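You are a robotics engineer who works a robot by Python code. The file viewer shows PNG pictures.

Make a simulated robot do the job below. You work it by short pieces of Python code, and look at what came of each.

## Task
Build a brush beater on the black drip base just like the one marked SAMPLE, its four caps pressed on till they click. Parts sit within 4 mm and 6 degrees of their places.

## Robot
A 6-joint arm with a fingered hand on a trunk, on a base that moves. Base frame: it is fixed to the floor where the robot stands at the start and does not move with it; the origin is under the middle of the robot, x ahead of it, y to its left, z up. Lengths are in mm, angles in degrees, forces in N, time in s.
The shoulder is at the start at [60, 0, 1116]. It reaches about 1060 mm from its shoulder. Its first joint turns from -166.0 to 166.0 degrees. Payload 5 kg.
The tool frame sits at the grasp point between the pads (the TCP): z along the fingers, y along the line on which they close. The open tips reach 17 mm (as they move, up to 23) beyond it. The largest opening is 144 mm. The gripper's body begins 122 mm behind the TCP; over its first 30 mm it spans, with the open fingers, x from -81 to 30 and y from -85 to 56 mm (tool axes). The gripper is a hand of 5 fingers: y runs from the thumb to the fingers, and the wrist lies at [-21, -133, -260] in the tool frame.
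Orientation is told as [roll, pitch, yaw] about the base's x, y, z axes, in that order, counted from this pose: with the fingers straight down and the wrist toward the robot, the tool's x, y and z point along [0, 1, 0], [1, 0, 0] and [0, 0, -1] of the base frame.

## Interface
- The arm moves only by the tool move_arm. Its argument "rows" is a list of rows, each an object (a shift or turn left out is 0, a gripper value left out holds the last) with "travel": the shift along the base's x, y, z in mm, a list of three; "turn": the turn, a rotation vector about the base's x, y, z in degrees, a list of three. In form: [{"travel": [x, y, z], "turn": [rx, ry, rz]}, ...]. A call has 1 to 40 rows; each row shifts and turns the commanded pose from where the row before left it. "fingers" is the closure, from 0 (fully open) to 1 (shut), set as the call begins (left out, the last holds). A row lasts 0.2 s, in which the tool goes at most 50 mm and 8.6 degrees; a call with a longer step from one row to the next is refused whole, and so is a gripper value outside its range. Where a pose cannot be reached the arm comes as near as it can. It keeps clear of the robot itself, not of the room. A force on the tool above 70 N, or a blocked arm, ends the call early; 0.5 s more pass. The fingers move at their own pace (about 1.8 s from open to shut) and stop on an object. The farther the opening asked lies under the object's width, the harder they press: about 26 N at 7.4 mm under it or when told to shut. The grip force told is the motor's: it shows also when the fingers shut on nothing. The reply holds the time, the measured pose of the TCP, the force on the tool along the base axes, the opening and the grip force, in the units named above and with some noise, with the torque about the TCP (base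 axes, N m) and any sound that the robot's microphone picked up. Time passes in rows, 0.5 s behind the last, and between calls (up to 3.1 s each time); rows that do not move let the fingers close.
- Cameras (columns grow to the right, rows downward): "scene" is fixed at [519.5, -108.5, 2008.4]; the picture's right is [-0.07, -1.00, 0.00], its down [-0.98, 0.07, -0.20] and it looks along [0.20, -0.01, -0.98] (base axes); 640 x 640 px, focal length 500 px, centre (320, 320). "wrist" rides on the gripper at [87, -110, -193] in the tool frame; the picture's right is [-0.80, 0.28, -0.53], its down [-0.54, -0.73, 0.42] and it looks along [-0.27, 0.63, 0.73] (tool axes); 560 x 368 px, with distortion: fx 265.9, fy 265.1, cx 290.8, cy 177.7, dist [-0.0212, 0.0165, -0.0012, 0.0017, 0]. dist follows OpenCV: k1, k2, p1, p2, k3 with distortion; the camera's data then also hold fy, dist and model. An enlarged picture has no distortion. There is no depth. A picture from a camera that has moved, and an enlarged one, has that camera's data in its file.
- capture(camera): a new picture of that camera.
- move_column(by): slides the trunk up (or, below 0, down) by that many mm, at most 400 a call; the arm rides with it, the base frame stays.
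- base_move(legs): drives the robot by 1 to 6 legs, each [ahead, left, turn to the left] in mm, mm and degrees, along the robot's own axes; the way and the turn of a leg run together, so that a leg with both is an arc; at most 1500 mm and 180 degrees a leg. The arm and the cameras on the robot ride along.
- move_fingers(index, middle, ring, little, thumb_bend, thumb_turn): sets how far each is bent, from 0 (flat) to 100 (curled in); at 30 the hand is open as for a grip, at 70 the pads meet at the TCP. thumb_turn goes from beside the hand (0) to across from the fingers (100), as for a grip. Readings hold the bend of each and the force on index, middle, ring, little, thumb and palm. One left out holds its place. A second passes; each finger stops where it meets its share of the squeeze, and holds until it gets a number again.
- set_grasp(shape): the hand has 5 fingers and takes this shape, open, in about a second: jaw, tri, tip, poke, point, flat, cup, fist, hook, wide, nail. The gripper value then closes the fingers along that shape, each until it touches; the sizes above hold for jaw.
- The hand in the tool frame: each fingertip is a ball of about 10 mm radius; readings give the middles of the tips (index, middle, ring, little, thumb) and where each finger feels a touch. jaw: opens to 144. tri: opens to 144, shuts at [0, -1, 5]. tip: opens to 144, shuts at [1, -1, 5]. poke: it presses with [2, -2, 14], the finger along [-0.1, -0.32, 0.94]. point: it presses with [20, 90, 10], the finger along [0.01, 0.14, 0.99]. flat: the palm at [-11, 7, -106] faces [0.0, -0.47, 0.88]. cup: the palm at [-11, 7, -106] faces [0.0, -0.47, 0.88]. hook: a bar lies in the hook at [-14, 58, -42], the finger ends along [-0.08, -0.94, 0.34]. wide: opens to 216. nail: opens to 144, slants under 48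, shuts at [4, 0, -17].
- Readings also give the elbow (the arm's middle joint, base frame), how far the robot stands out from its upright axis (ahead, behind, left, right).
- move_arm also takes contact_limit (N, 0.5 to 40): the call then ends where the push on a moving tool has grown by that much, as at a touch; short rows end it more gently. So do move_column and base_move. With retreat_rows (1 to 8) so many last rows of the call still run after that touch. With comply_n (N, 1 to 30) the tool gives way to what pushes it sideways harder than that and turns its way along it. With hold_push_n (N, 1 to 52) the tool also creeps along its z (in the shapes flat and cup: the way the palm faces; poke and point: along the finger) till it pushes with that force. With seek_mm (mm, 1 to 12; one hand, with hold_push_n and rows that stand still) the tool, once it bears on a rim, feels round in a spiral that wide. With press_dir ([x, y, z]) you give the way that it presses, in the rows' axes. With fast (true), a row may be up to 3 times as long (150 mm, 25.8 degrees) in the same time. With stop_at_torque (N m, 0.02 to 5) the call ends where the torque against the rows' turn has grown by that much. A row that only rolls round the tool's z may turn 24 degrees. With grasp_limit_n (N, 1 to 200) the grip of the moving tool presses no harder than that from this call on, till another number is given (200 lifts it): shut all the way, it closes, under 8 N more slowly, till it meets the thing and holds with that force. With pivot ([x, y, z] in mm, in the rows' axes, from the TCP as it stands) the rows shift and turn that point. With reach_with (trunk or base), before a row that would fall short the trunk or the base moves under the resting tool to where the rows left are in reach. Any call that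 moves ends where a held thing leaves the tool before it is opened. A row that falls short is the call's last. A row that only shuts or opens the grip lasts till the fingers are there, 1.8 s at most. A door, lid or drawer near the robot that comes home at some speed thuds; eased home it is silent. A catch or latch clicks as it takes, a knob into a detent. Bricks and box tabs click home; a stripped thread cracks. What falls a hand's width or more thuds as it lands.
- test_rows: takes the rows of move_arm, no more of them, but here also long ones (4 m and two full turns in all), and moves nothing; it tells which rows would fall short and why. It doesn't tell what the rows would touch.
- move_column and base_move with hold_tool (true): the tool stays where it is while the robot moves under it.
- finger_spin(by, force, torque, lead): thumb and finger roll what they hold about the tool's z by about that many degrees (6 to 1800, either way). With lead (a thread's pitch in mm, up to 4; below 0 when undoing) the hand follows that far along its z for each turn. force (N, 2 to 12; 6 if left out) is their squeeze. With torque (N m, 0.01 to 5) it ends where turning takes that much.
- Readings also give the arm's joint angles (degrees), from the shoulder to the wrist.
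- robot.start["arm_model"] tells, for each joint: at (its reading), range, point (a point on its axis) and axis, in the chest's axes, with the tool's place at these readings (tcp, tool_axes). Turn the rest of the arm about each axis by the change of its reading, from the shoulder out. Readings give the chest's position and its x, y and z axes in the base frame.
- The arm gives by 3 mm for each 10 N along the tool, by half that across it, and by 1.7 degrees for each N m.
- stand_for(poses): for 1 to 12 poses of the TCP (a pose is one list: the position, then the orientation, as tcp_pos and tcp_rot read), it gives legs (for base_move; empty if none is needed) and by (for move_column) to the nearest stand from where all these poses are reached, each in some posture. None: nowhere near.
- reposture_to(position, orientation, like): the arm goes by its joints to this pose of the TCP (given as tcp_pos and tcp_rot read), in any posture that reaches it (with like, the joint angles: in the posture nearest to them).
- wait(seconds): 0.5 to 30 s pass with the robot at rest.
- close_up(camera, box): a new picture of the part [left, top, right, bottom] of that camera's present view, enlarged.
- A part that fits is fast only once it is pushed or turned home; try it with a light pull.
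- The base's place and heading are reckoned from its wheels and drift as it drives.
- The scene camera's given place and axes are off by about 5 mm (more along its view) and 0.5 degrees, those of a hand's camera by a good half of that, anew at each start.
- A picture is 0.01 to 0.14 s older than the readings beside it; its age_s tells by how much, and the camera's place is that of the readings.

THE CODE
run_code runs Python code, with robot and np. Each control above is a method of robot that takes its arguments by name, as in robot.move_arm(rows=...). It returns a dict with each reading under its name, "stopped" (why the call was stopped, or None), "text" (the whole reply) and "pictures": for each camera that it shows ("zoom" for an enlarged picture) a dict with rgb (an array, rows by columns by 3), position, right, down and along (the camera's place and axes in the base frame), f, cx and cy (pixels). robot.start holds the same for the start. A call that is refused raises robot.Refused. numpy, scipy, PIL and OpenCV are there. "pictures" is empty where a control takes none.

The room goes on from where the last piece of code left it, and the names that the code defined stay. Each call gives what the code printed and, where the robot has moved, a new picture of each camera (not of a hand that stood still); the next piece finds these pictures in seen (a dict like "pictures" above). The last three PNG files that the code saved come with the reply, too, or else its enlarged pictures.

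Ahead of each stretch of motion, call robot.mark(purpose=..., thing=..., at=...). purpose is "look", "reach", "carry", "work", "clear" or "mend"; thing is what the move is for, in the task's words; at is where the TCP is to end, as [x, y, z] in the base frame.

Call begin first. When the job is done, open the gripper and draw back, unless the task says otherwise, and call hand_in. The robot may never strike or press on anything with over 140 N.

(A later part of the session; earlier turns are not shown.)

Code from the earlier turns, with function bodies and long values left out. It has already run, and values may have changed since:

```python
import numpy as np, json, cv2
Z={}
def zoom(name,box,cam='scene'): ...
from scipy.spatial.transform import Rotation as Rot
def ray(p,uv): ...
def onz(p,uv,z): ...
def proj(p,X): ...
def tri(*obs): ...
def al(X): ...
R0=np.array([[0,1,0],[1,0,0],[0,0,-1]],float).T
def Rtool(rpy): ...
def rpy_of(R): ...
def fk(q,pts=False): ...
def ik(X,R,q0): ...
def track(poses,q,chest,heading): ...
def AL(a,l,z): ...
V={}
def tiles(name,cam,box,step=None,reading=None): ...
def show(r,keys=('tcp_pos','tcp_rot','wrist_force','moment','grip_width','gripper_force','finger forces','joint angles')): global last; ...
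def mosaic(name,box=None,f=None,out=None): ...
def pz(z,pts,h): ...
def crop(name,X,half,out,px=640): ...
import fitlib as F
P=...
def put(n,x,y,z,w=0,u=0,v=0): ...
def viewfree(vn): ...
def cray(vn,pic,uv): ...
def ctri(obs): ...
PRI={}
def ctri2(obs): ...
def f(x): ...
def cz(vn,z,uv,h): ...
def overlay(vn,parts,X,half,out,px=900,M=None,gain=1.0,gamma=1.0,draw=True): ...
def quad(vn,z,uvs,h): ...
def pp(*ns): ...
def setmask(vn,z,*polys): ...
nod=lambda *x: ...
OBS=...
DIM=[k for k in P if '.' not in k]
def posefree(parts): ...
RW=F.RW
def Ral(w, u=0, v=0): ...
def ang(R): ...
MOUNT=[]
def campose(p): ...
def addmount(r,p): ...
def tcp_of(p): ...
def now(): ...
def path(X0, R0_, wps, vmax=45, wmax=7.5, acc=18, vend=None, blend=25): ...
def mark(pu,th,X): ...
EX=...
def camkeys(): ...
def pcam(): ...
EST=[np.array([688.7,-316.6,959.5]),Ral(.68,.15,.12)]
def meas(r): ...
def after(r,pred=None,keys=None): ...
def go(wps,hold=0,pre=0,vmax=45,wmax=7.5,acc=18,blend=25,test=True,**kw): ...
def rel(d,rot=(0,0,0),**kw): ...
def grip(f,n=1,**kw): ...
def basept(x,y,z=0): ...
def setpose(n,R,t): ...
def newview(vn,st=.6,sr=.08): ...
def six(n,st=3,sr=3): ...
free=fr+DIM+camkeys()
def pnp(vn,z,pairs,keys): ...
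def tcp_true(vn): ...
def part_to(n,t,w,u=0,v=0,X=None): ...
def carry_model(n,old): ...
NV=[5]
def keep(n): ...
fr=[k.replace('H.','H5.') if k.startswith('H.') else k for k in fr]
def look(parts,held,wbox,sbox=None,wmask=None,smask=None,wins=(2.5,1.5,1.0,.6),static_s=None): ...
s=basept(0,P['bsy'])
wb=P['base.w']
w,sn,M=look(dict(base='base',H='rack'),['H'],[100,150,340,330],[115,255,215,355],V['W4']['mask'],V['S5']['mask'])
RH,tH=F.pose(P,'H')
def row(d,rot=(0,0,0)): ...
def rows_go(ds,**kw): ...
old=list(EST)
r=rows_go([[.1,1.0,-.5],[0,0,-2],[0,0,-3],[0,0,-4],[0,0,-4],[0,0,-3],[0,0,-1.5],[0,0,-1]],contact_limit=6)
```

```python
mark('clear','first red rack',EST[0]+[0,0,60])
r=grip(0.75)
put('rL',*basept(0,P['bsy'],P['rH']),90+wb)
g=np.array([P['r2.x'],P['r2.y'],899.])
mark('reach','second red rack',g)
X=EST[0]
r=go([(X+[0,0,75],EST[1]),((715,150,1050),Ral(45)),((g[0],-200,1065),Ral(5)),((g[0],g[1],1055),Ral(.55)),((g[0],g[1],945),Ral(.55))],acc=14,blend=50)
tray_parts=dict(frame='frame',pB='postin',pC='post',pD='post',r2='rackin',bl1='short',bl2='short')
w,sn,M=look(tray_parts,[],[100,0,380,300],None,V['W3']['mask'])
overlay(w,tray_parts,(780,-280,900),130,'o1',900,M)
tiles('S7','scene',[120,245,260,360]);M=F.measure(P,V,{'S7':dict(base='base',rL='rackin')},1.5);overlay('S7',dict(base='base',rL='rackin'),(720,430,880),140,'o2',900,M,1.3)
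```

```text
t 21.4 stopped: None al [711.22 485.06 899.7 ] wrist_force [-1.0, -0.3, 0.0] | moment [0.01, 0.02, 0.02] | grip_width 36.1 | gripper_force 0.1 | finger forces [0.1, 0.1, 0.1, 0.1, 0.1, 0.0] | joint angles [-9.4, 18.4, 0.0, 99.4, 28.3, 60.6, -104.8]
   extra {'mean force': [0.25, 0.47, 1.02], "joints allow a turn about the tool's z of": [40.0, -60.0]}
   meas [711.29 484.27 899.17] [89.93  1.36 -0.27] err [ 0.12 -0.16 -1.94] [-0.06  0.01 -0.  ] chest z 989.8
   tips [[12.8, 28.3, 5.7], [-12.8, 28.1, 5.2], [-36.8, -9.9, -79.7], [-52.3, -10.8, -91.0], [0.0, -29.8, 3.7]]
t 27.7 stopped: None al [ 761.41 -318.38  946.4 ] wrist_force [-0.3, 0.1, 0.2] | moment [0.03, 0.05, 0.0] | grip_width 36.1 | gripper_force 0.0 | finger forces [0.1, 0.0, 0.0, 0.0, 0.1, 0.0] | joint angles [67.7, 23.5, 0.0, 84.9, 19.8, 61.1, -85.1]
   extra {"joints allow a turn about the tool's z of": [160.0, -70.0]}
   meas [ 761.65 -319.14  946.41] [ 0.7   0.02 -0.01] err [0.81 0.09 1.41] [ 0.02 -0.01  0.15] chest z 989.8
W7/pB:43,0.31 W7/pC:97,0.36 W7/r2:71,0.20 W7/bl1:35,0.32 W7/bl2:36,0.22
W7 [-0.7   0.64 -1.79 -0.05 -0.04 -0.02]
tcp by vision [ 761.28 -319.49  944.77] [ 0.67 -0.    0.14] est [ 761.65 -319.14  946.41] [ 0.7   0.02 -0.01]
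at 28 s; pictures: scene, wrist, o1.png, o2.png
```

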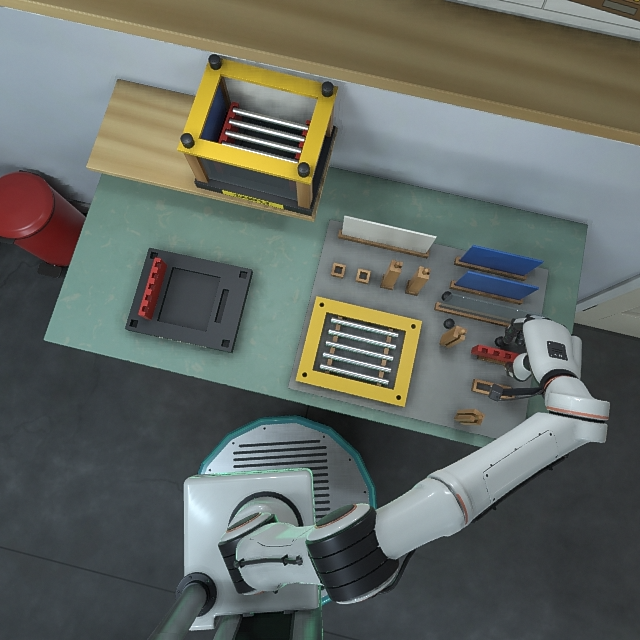

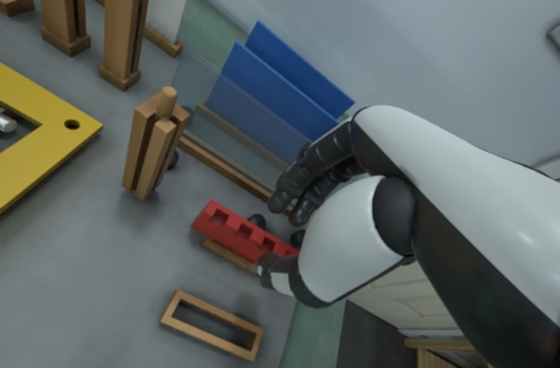

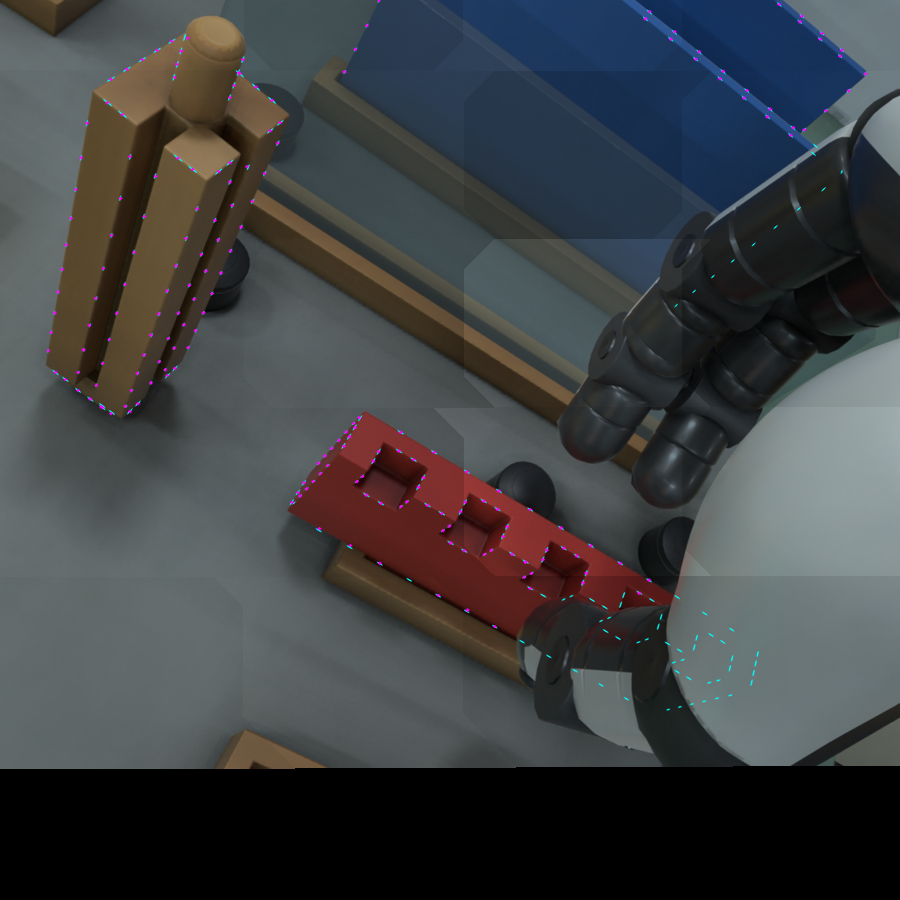

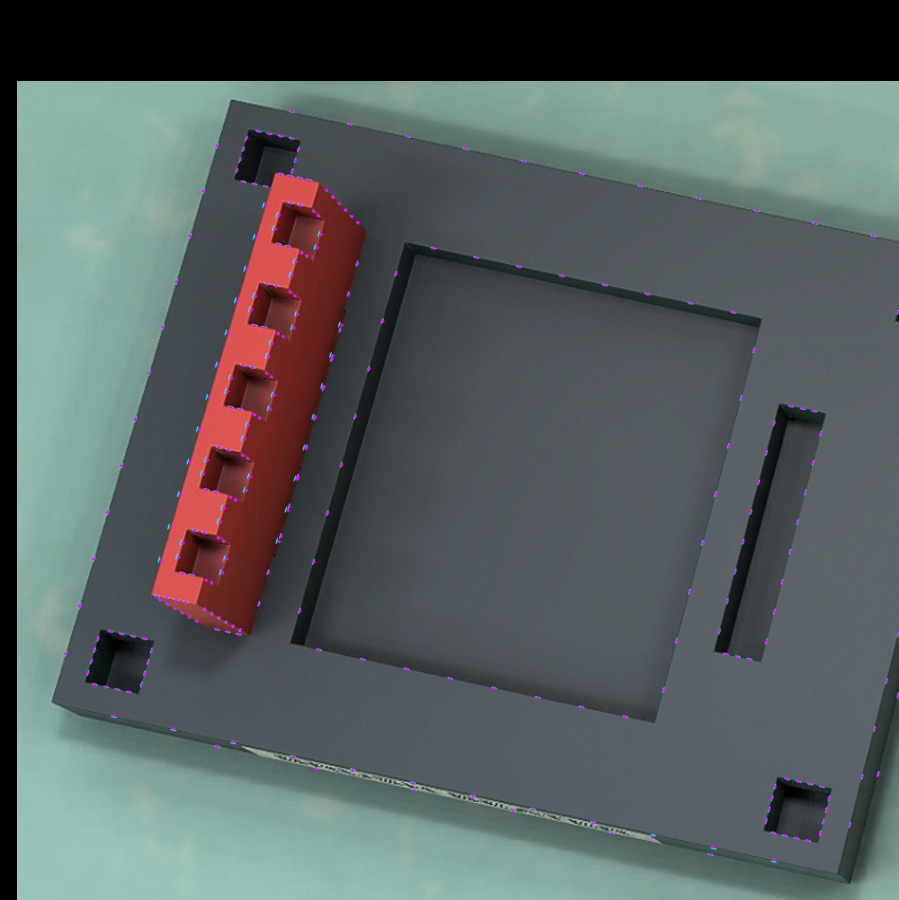

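```python
OBS[w]=tray_parts
r=go([((g[0],g[1],898.8),Ral(.55))],acc=12)
r=grip(1.0)
s=basept(0,-P['bsy']);print(s)
mark('carry','second red rack',(s[0],s[1],901))
X=EST[0];put('H',P['r2.x'],P['r2.y'],P['r2.z'],P['r2.w']);old=list(EST)
r=go([(X+[0,0,175],EST[1]),((730,-120,1078),Ral(-15)),((s[0],s[1]-40,1020),Ral(-90+wb-1)),((s[0],s[1],926),Ral(-90+wb-1))],acc=10,blend=45,hold=1)
print(r['fingertips']);carry_model('H',old);pp('H')
w,sn,M=look(dict(base='base',H='rack',rL='rackin'),['H'],[40,150,340,368],[160,255,260,355],V['W4']['mask'],None,wins=(3,2,1.2,.7))
overlay(w,dict(base='base',H='rack',rL='rackin'),s+[20,20,10],100,'o1',1000,M,1.5);overlay(sn,dict(base='base',H='rack',rL='rackin'),s+[0,0,20],110,'o2',800,M,1.3)
RH,tH=F.pose(P,'H');print('tenon-slot',tH+RH@[0,0,-65.2]-s)
```

```text
t 29.0 stopped: None al [ 760.37 -318.08  900.  ] wrist_force [0.0, 0.1, -0.1] | moment [0.0, -0.07, 0.03] | grip_width 36.1 | gripper_force 0.1 | finger forces [0.0, 0.0, 0.0, 0.1, 0.0, 0.0] | joint angles [67.9, 25.4, 0.0, 88.9, 24.9, 55.7, -88.6]
   extra {"joints allow a turn about the tool's z of": [30.0, -70.0]}
   meas [ 760.56 -317.9   899.52] [ 0.69  0.17 -0.25] err [-0.28  1.34  0.72] [ 0.17 -0.25  0.14] chest z 989.8
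t 30.5 stopped: None al [ 762.37 -317.44  900.1 ] wrist_force [0.6, -0.9, -0.2] | moment [0.05, -0.03, -0.06] | grip_width 7.7 | gripper_force 25.3 | finger forces [6.9, 3.5, 0.1, 0.0, 9.4, 0.0] | joint angles [67.8, 25.4, 0.0, 88.9, 25.2, 55.6, -88.6]
   extra {'mean force': [0.42, 0.0, 0.36], 'touch': [[11.9, 3.8, 6.6], [-12.3, 3.3, 4.6], None, None, [0.0, -11.0, 4.1]], "joints allow a turn about the tool's z of": [30.0, -70.0]}
   meas [ 761.99 -317.46  899.58] [ 0.67  0.26 -0.36] err [1.44 0.44 0.06] [ 0.09 -0.11 -0.02] chest z 989.8
   tips [[11.8, 11.8, 6.0], [-10.9, 13.0, 4.8], [-35.6, -9.8, -79.9], [-51.5, -11.1, -88.8], [-0.2, -17.9, 4.0]]
[720.98 328.73 869.99]
t 36.7 stopped: None al [721.12 328.52 926.3 ] wrist_force [0.1, 0.0, -0.2] | moment [0.0, -0.04, 0.04] | grip_width 6.0 | gripper_force 26.6 | finger forces [13.1, 11.1, 0.0, 0.1, 24.1, 0.0] | joint angles [-21.5, 22.3, 0.0, 89.4, -65.6, 114.0, 95.5]
   extra {'touch': [[11.9, 5.5, 6.1], [-12.0, 4.6, 4.8], None, None, [-0.2, -9.5, 4.1]], "joints allow a turn about the tool's z of": [110.0, -100.0]}
   meas [720.1  328.18 925.76] [-89.56   0.01   0.37] err [-0.88 -0.55 -0.24] [ 0.01  0.37 -0.31] chest z 990.6
[[11.8, 11.8, 6.0], [-12.2, 11.4, 4.5], [-35.7, -7.0, -93.4], [-52.2, -8.5, -99.7], [-0.3, -17.1, 3.5]]
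H [718.91 329.49 944.35 -89.53   0.36   0.45]
W8/base:57,0.27 W8/H:69,0.24 S8/base:82,0.31 S8/H:32,0.34 S8/rL:6,0.72
W8 [-0.13  2.32 -0.17  0.07 -0.09  0.08]
H [718.98 330.67 944.4  -88.76   0.93   1.42]
  sd [0.08 0.13 0.18 0.08 0.1  0.09]
tcp by vision [719.4  330.25 924.8 ] [-89.53   0.18   0.26] est [720.54 328.45 925.88] [-89.4    0.     0.19]
tenon-slot [-3.61  3.    9.24]
at 37 s; pictures: scene, wrist, o1.png, o2.png
```

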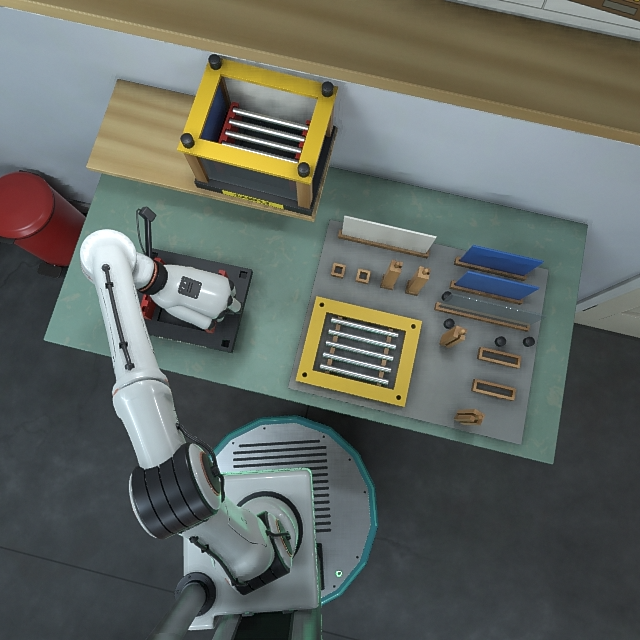

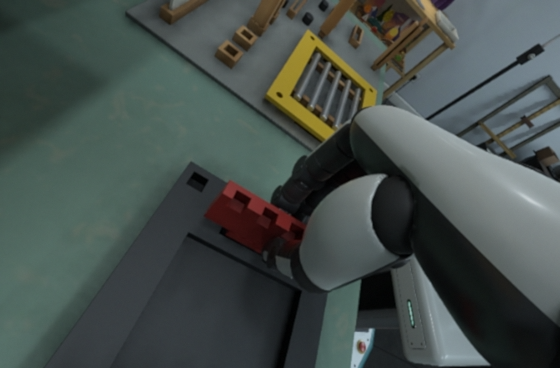

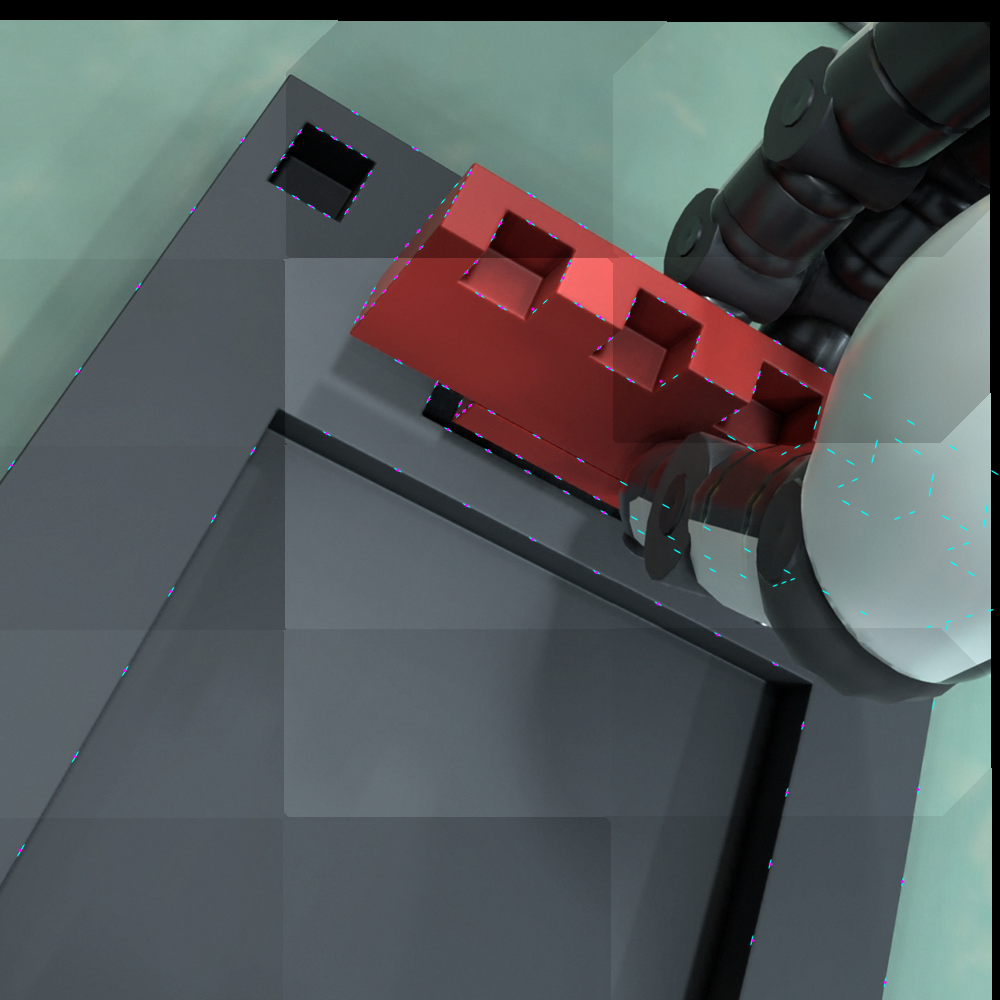

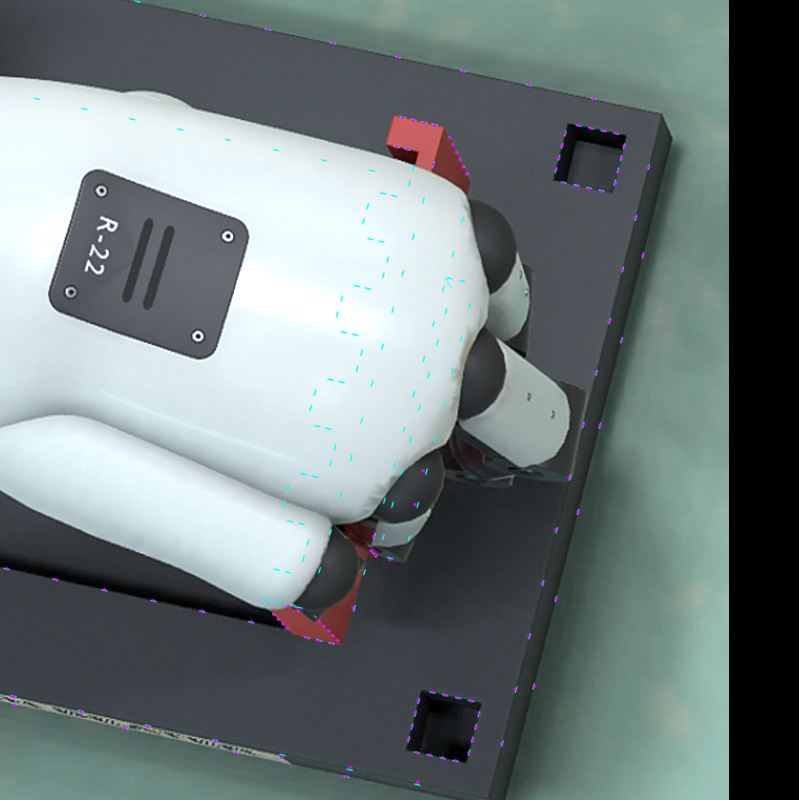

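```python
tiles(w,'wrist',[190,10,390,140])
def addobs(vn,parts,held=None):
    global fr
    parts=dict(parts)
    if held and held in parts:
        m=f'{held}_{vn[1:]}'
        if m+'.x' not in P:
            for k in F.POSE: P[m+'.'+k]=P[held+'.'+k]
            fr+=six(m,30,5)
        parts[m]=parts.pop(held)
    OBS[vn]=parts
def globalfit(wins=(1.0,.6)):
    for k in camkeys():
        if k[0]=='W' and k[1]!='.' and k[:2]!='W0' and k.split('.')[0] in OBS: PRI[k]=(0,.8 if '.t' in k else .08)
    free=fr+DIM+[k for k in camkeys() if k[1]=='.' or k.split('.')[0] in OBS]
    for win in wins:
        M=F.measure(P,V,OBS,win);sd=F.solve(P,V,M,free,PRI,it=4,c=win,extra=EX)
    print({k:round(P[k],2) for k in DIM});pcam();return M,sd
addobs(w,dict(base='base',H='rack',frame='frame',h1='hold',h2='hold'),'H');addobs(sn,dict(base='base',H='rack'),'H')
addobs('S7',dict(base='base',rL='rackin'));fr+=six('rL',5,2)
M,sd=globalfit((1.5,1,.6));print(F.report(P,V,[m for m in M if m[0] in(w,sn,'S7')]))
for k in F.POSE: P['H.'+k]=P['H_8.'+k]
pp('base','rL','H','frame')
s=basept(0,-P['bsy']);wb=P['base.w'];EST[:]=tcp_true(w);RH,tH=F.pose(P,'H');print('tenon-slot',tH+RH@[0,0,-65.2]-s)
overlay(w,OBS[w],(700,0,860),170,'o2',900,M)
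```

```text
{'fX': 99.95, 'fY': 124.97, 'fix': 69.11, 'fiy': 94.17, 'ft': 7.69, 'hx': 83.04, 'hy': 108.06, 'fr': 5.71, 'bX': 100.17, 'bY': 124.9, 'bt': 23.9, 'brx': 66.27, 'bry': 58.2, 'bsy': 78.02, 'bsl': 40.54, 'bsw': 7.53, 'bh': 8.56, 'ps': 11.86, 'pg': 2.69, 'pL': 120.1, 'pH': 21.0, 'pr': 4.75, 'pt': 7.99, 'pT': 11.98, 'rt': 6.87, 'rY': 66.9, 'rH': 51.03, 'rw': 6.58, 'rd': 8.92, 'rP': 26.01, 'rn': 13.24, 'rtt': 6.44, 'rtY': 39.53, 'rT': 13.37, 'sY': 77.24, 'lY': 102.3, 'nt': 2.11, 'nH': 118.0, 'dr': 5.97, 'dY': 78.81, 'cr': 10.89, 'cH': 22.22, 'ce': 5.98, 'os': 14.66, 'oh': 8.86, 'oH': 15.73, 'tX': 205.0, 'tY': 260.0}
S t [-1.65  1.04  7.96] r [-0.301, 0.383, -0.482] 0.076
W t [ 1.29  1.47 -0.53] r [-0.135, 0.288, 0.077] 0.002
W0 t [-0.54 -0.63  0.08] r [0.022, 0.018, -0.089] 0
W1 t [-0.01  0.   -0.2 ] r [-0.056, 0.034, 0.079] 0
W2 t [-0.39 -0.69  0.43] r [0.006, 0.006, -0.07] 0
W3 t [0.42 0.55 0.41] r [-0.046, -0.028, 0.023] 0
W4 t [ 0.67 -0.38  0.6 ] r [-0.091, -0.012, -0.009] 0
W5 t [-0.06  0.14 -0.38] r [0.019, 0.024, -0.067] 0
W6 t [ 0.38 -0.17 -0.93] r [0.027, -0.002, -0.016] 0
W7 t [-0.65  0.33 -1.37] r [-0.046, -0.025, -0.024] 0
W8 t [ 0.07  0.2  -0.07] r [-0.052, 0.003, 0.053] 0
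W8/base:57,0.24 W8/frame:102,0.18 W8/h1:53,0.26 W8/h2:51,0.22 W8/H_8:68,0.22 S8/base:82,0.36 S8/H_8:31,0.29 S7/base:184,0.19 S7/rL:106,0.14
base [718.37 405.44 870.96   1.66   0.     0.  ]
rL [716.27 483.27 920.56  91.65   0.02  -0.1 ]
H [718.74 329.5  945.16 -88.85   0.89   1.49]
frame [696.77  -4.95 873.01   0.48   0.     0.  ]
tenon-slot [-3.6   3.06  9.03]
at 37 s; pictures: o2.png
```

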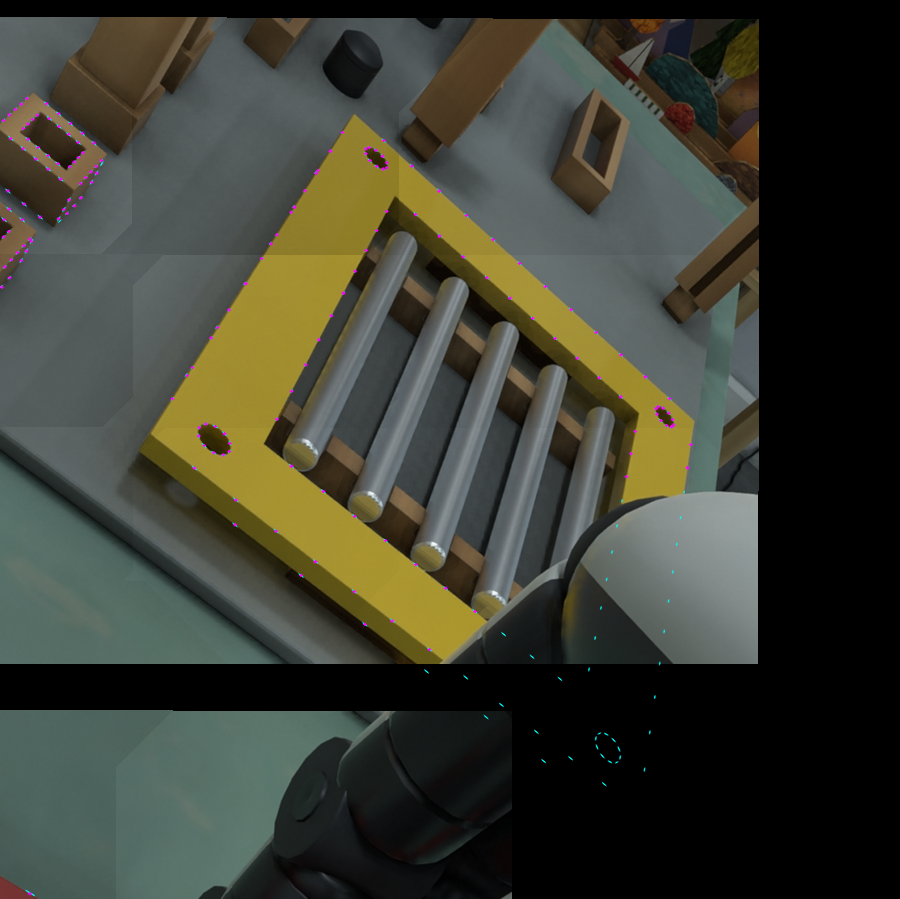

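```python
old=list(EST);r=go([part_to('H',s+[0,0,68.2],-90+wb)],acc=6,hold=1);carry_model('H',old)
w,sn,M=look(dict(base='base',H='rack'),['H'],[100,150,340,330],[160,255,260,355],V['W4']['mask'],None,wins=(1.5,1,.6))
overlay(w,dict(base='base',H='rack'),s+[20,10,20],75,'o1',900,M,1.5)
RH,tH=F.pose(P,'H');e=tH+RH@[0,0,-65.2]-s;print('tenon-slot',e)
```

```text
t 37.8 stopped: None al [721.48 325.07 921.8 ] wrist_force [0.5, -0.1, -2.4] | moment [-0.03, 0.0, 0.02] | grip_width 5.7 | gripper_force 26.2 | finger forces [14.2, 11.8, 0.1, 0.1, 26.1, 0.0] | joint angles [-21.9, 22.0, 0.0, 90.9, -65.7, 111.9, 97.8]
   extra {'touch': [[13.3, 4.2, 6.1], [-13.7, 5.0, 4.9], None, None, [-1.4, -9.0, 3.7]], "joints allow a turn about the tool's z of": [110.0, -100.0]}
   meas [721.31 325.2  921.13] [-89.06  -0.58  -1.07] err [-0.37 -0.23  1.83] [ 0.24  0.09 -0.02] chest z 990.6
W9/base:46,0.15 W9/H:70,0.24 S9/base:78,0.28 S9/H:27,0.46
W9 [ 0.21  0.08  0.21 -0.   -0.04 -0.01]
H [720.01 327.65 940.43 -86.89   0.11  -0.01]
  sd [0.08 0.13 0.2  0.09 0.11 0.09]
tcp by vision [721.46 325.42 920.62] [-89.04  -0.49  -1.06] est [721.31 325.2  921.13] [-89.06  -0.58  -1.07]
tenon-slot [-0.62  0.32  4.27]
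at 38 s; pictures: scene, wrist, o1.png
```

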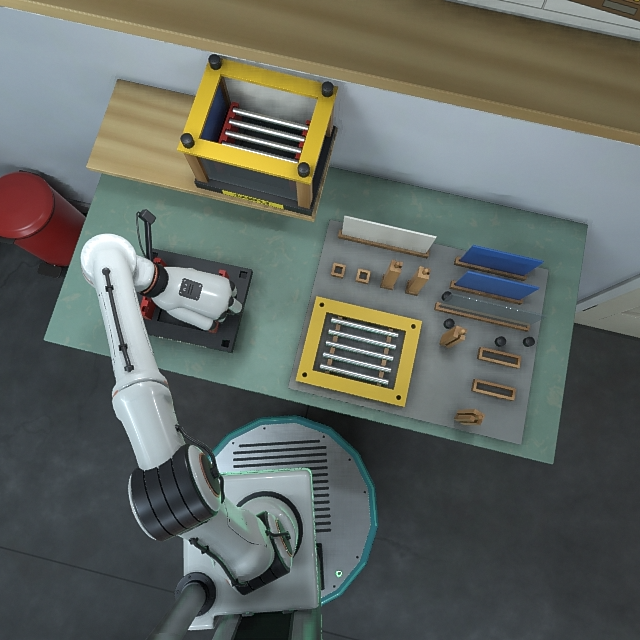

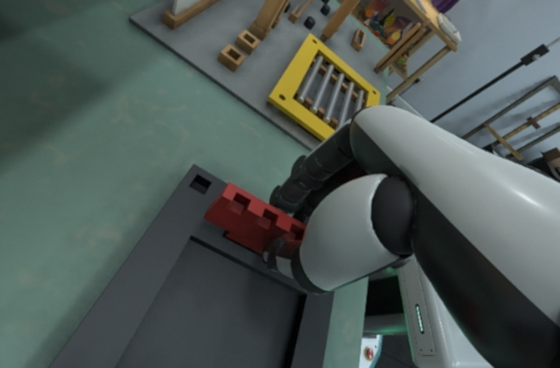

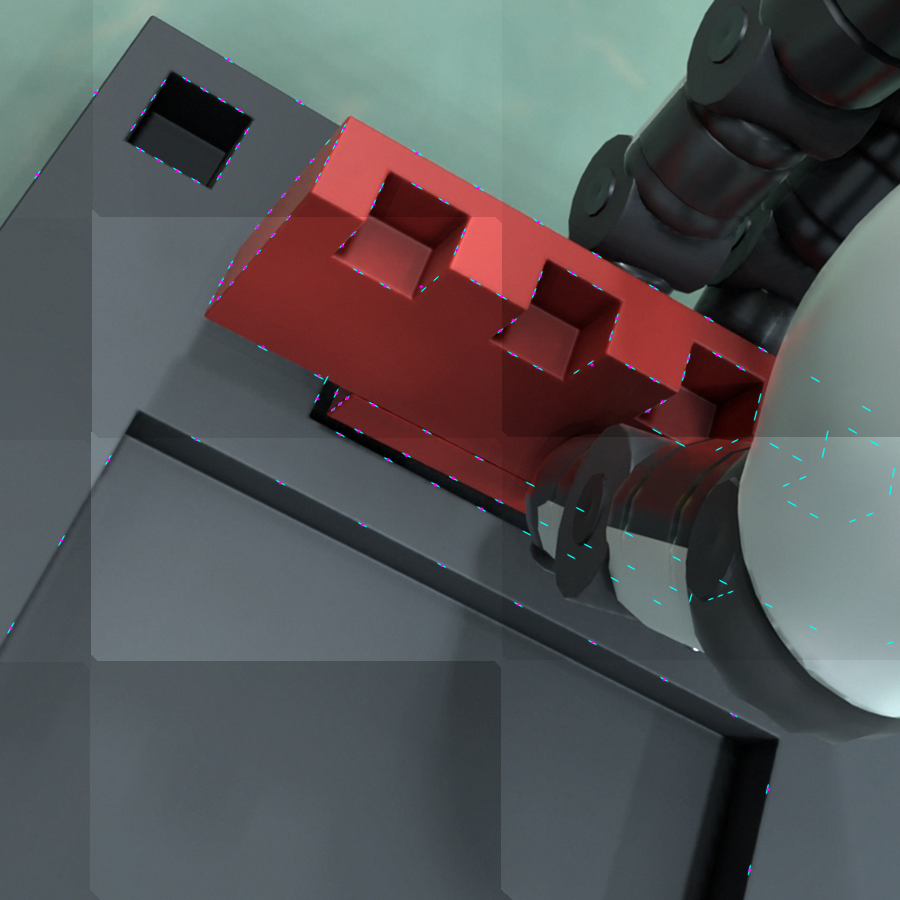

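```python
old=list(EST)
r=rows_go([([.6,-.3,-1],[0,0,-1.45]),[0,0,-2],[0,0,-3],[0,0,-4],[0,0,-4],[0,0,-4],[0,0,-2],[0,0,-1.5]],contact_limit=6);carry_model('H',old);pp('H')
```

```text
t 40.1 stopped: stopped in row 8: the force on the tool changed by as much as was asked; the commanded pose now lies on the row's line, as far along as the tool got al [721.68 325.76 902.  ] wrist_force [0.0, -0.4, 1.2] | moment [-0.03, 0.0, -0.01] | grip_width 5.7 | gripper_force 25.6 | finger forces [14.3, 12.0, 0.1, 0.1, 26.4, 0.0] | joint angles [-21.7, 23.5, 0.0, 91.6, -64.3, 110.0, 100.7]
   extra {'touch': [[13.2, 4.3, 5.7], [-14.3, 5.4, 5.3], None, None, [-0.5, -9.1, 4.7]], "joints allow a turn about the tool's z of": [100.0, -100.0], 'stopped in row 8': "the force on the tool changed by as much as was asked; the commanded pose now lies on the row's line, as far along as the tool got"}
   meas [721.45 325.43 901.48] [-90.22  -0.68  -0.97] err [-0.61  0.31  2.36] [-0.17  0.09  0.27] chest z 990.5
H [720.08 327.74 921.29 -88.07  -0.06   0.07]
at 40 s; pictures: scene, wrist
```

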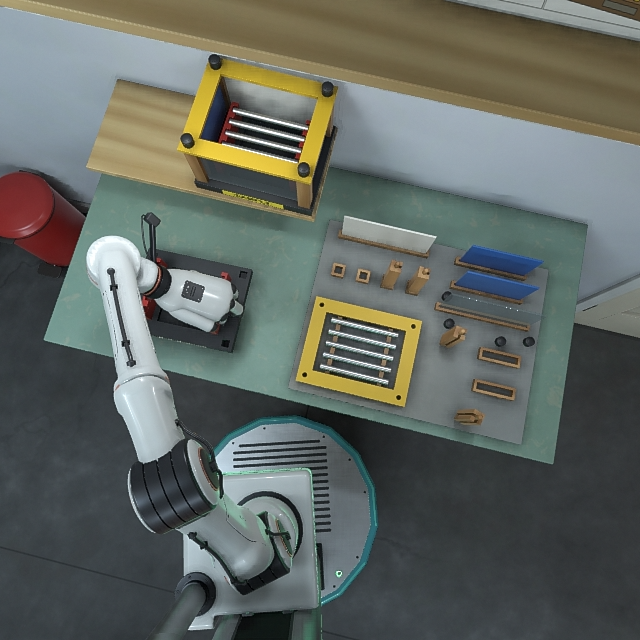

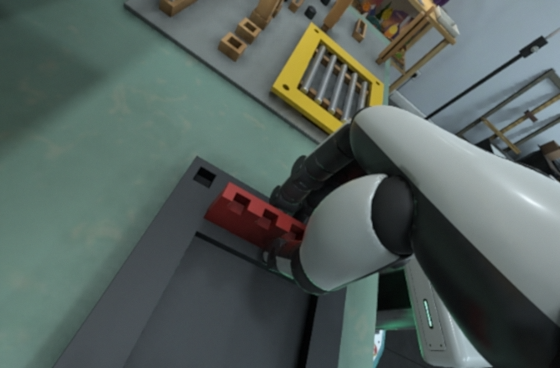

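```python
mark('clear','second red rack',EST[0]+[0,0,60])
r=grip(0.75)
put('rR',*basept(0,-P['bsy'],49.6),-90+wb);pp(*[f'd{i}' for i in range(5)])
g=np.array([P['d2.x'],P['d2.y'],950.]);mark('reach','first rod',(g[0],g[1],868))
X=EST[0]
r=go([(X+[0,0,70],EST[1]),((700,150,985),Ral(-40)),(g,Ral(.5))],acc=14,blend=40)
r=after(robot.set_grasp(shape='nail'));print(r['fingertips'],r['bend'])
r=grip(1-22/144);print(r['bend'])
RODV=dict(frame='frame',h1='hold',h2='hold',pA='postin',**{f'd{i}':'rod' for i in range(5)})
w,sn,M=look(RODV,[],[100,0,380,330],None,V['W3']['mask']);mosaic(w,out='m1')
tiles('S10','scene',[120,245,260,360]);tiles('S10','scene',[310,300,410,400]);overlay('S10',{},(700,0,950),90,'o2',800)
overlay(w,{},EST[0],50,'o1',900,gamma=.6)
```

```text
t 41.8 stopped: None al [721.71 325.67 901.8 ] wrist_force [-0.2, -0.3, 0.8] | moment [0.03, 0.0, 0.0] | grip_width 36.2 | gripper_force 0.1 | finger forces [0.0, 0.0, 0.0, 0.0, 0.1, 0.0] | joint angles [-21.7, 23.5, 0.0, 91.6, -64.3, 110.0, 100.6]
   extra {'mean force': [-0.13, -0.03, 0.37], "joints allow a turn about the tool's z of": [100.0, -100.0]}
   meas [721.51 325.34 901.29] [-90.11  -0.62  -0.96] err [ 0.06 -0.09 -0.19] [0.05 0.01 0.11] chest z 990.6
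   tips [[11.8, 27.7, 5.4], [-11.5, 27.3, 4.5], [-34.7, -9.9, -81.0], [-52.0, -11.1, -89.9], [0.2, -29.6, 4.1]]
d0 [642.47  -5.18 866.88   0.5    0.     0.  ]
d1 [670.1   -5.09 866.88   0.52   0.     0.  ]
d2 [697.63  -4.95 866.88   0.46   0.     0.  ]
d3 [725.11  -4.69 866.87   0.44   0.     0.  ]
d4 [752.63  -4.58 866.88   0.45   0.     0.  ]
t 46.3 stopped: None al [697.1   -4.85 951.3 ] wrist_force [-0.2, -0.3, 0.2] | moment [0.0, -0.02, -0.02] | grip_width 36.2 | gripper_force 0.2 | finger forces [0.1, 0.0, 0.0, 0.1, 0.1, 0.1] | joint angles [41.1, -15.5, 0.0, 129.5, 16.3, 39.7, -52.1]
   extra {"joints allow a turn about the tool's z of": [0.0, -100.0]}
   meas [697.01  -5.05 950.27] [ 0.37  0.44 -0.12] err [-0.62 -0.1   0.27] [ 0.44 -0.12 -0.13] chest z 990.0
t 47.2 stopped: None al [697.    -4.88 951.4 ] wrist_force [-0.2, 0.3, -0.3] | moment [-0.02, 0.02, -0.02] | grip_width 137.9 | gripper_force 0.1 | finger forces [0.0, 0.1, 0.0, 0.0, 0.0, 0.0] | joint angles [41.1, -15.5, 0.0, 129.6, 16.3, 39.7, -52.1]
   meas [696.92  -5.09 950.33] [ 0.36  0.44 -0.13] chest z 990.0
[[1.3, 78.6, 4.8], [-12.1, -5.3, -63.4], [-35.7, -10.4, -77.5], [-50.5, -11.6, -88.1], [0.8, -82.3, 3.0]] [31.0, 92.0, 95.0, 96.0, 27.0, 98.0]
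t 50.1 stopped: None al [697.    -4.88 951.3 ] wrist_force [0.2, -0.3, -0.1] | moment [-0.02, -0.03, 0.02] | grip_width 22.5 | gripper_force 0.0 | finger forces [0.0, 0.1, 0.0, 0.0, 0.0, 0.0] | joint angles [41.1, -15.5, 0.0, 129.5, 16.3, 39.7, -52.1]
   extra {'mean force': [0.06, -0.08, 0.11], "joints allow a turn about the tool's z of": [0.0, -100.0]}
   meas [696.92  -5.11 950.26] [ 0.37  0.44 -0.12] err [ 0.   -0.02 -0.07] [0.   0.01 0.01] chest z 990.0
   tips [[3.6, 21.1, -16.9], [-13.3, -5.9, -68.4], [-34.6, -10.1, -78.7], [-51.6, -12.0, -88.0], [3.0, -22.0, -17.6]]
[72.0, 93.0, 95.0, 96.0, 49.0, 100.0]
W10/frame:49,0.21 W10/h1:47,0.17 W10/h2:53,0.27 W10/pA:12,0.14 W10/d0:31,0.66 W10/d1:24,0.47 W10/d2:20,0.39 W10/d3:21,0.33 W10/d4:24,0.45
W10 [ 0.99 -0.69  0.25  0.01 -0.06 -0.04]
tcp by vision [698.    -6.04 949.57] [ 0.41  0.4  -0.1 ] est [696.92  -5.1  950.29] [ 0.37  0.44 -0.12]
at 50 s; pictures: scene, wrist, m1.png, o2.png, o1.png
```

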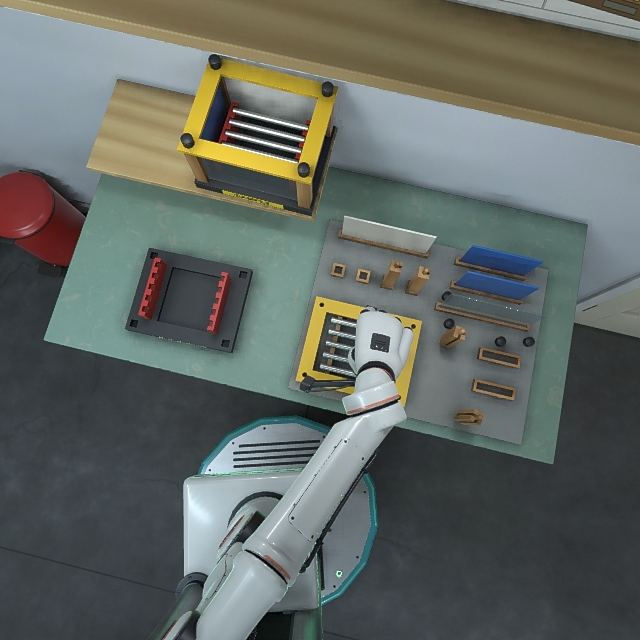

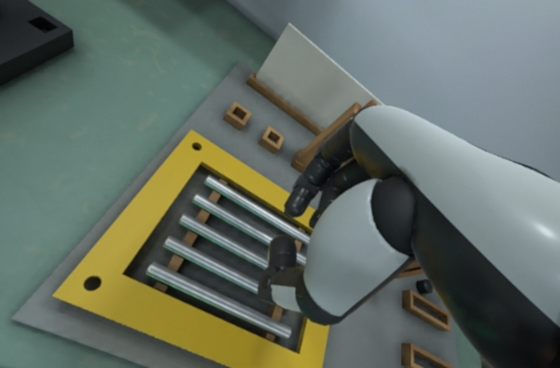

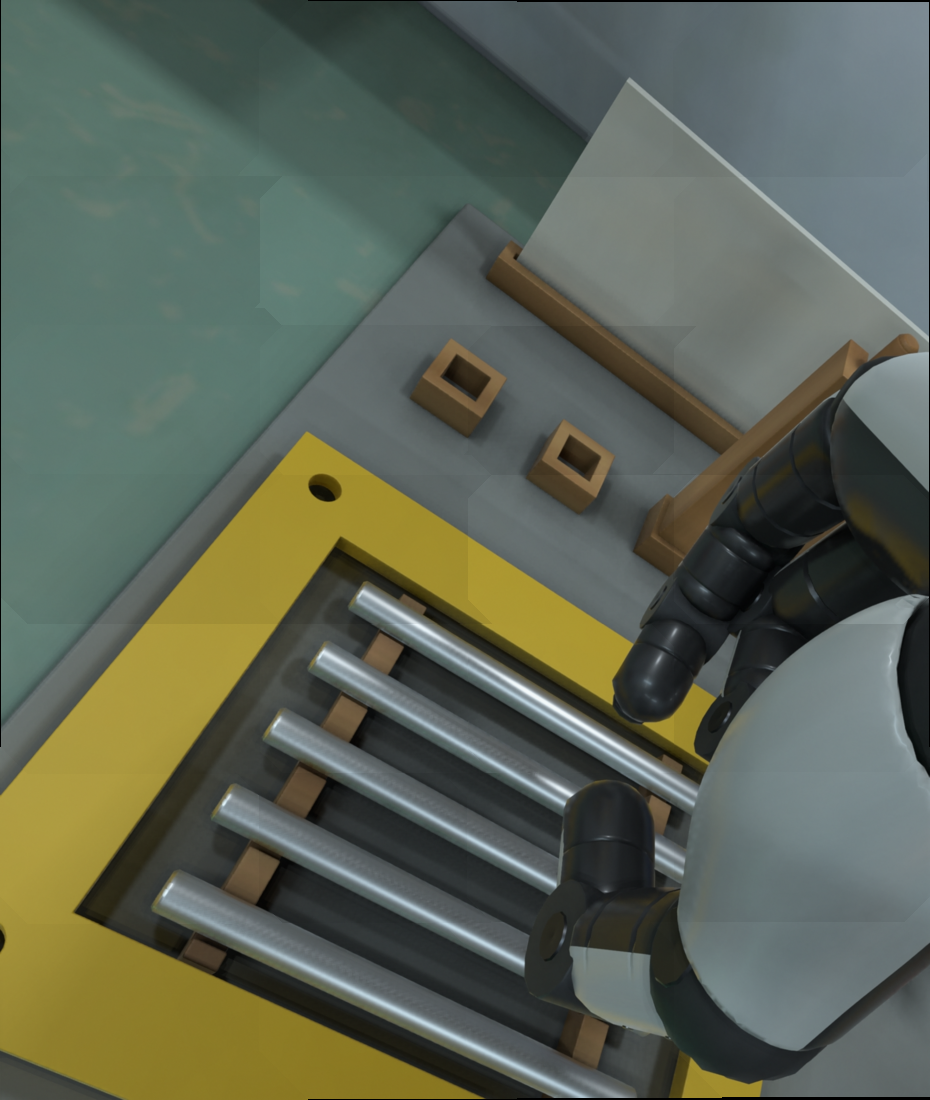

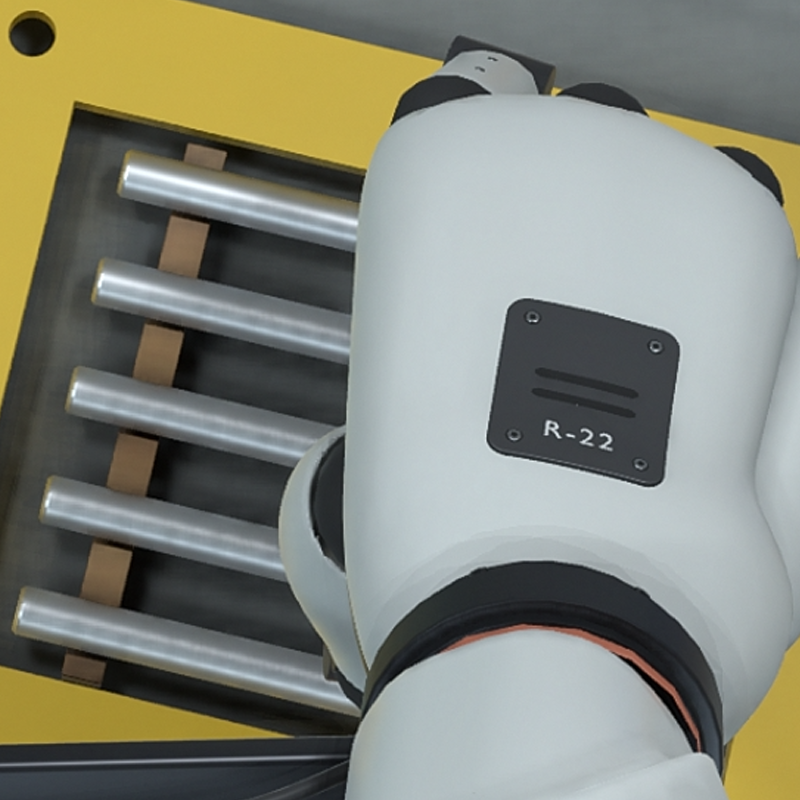

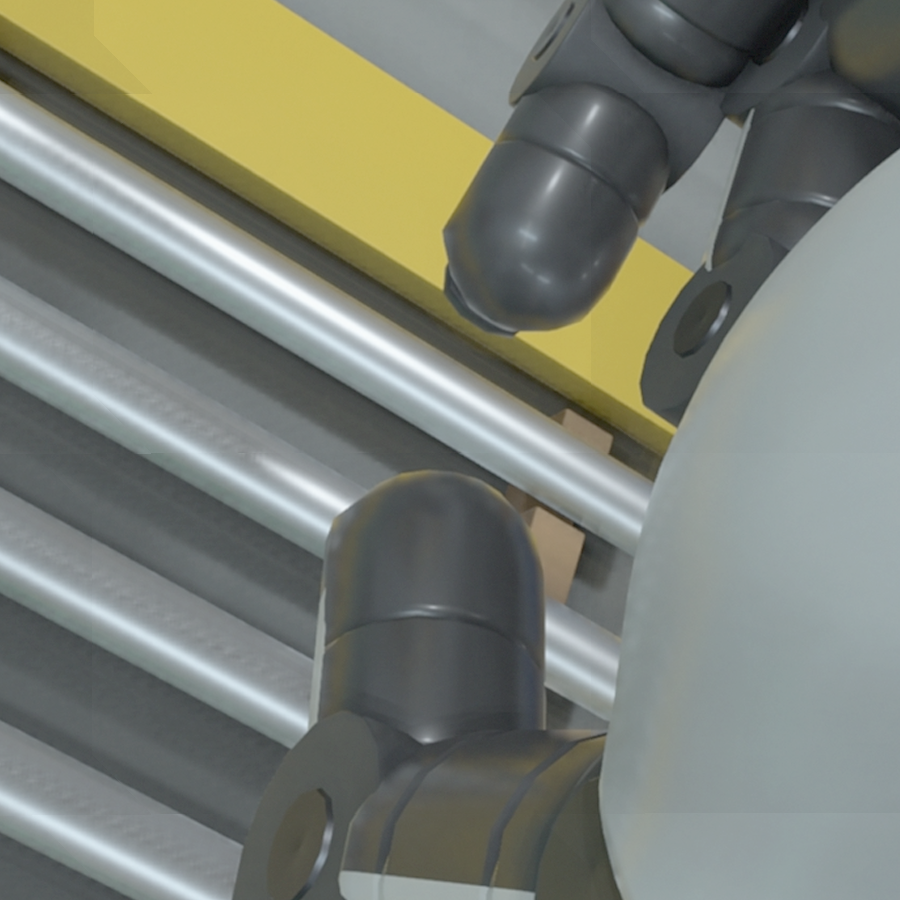

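```python
def toolpt(vn,z,uv,x):
    X,R=tcp_true(vn);o,d=cray(vn,Z[z],uv);o=R.T@(o-X);d=R.T@d;return o+d*(x-o[0])/d[0]
print('nail idx DIP',toolpt('W10','m1',(657,600),14),'thumb IP',toolpt('W10','m1',(556,935),15),'idx tip',toolpt('W10','o1',(540,240),3.6),'th tip',toolpt('W10','o1',(435,575),3))
print('tri idx DIP',toolpt('W2','m2',(749,539),22),'PIP',toolpt('W2','m2',(815,460),22),'thumb IP',toolpt('W2','m2',(705,797),12),'idx tip',toolpt('W2','m2',(740,607),11.5),'mid tip',toolpt('W2','m2',(800,647),-13.5))
overlay('W8',{},(700,50,860),110,'o1',1000,gamma=.55);overlay('W10',{},(690,50,862),65,'o2',900,gamma=.7);overlay('W4',{},(750,-110,862),75,'o3',900,gamma=.55)
```

```text
nail idx DIP [ 14.    40.64 -20.71] thumb IP [ 15.   -56.29 -32.31] idx tip [  3.6   21.45 -12.92] th tip [  3.   -20.54 -13.25]
tri idx DIP [22.   44.52 -2.65] PIP [ 22.    60.61 -33.03] thumb IP [ 12.   -42.41 -16.87] idx tip [11.5  29.34 10.71] mid tip [-13.5   28.38  10.22]
at 50 s; pictures: o1.png, o2.png, o3.png
```

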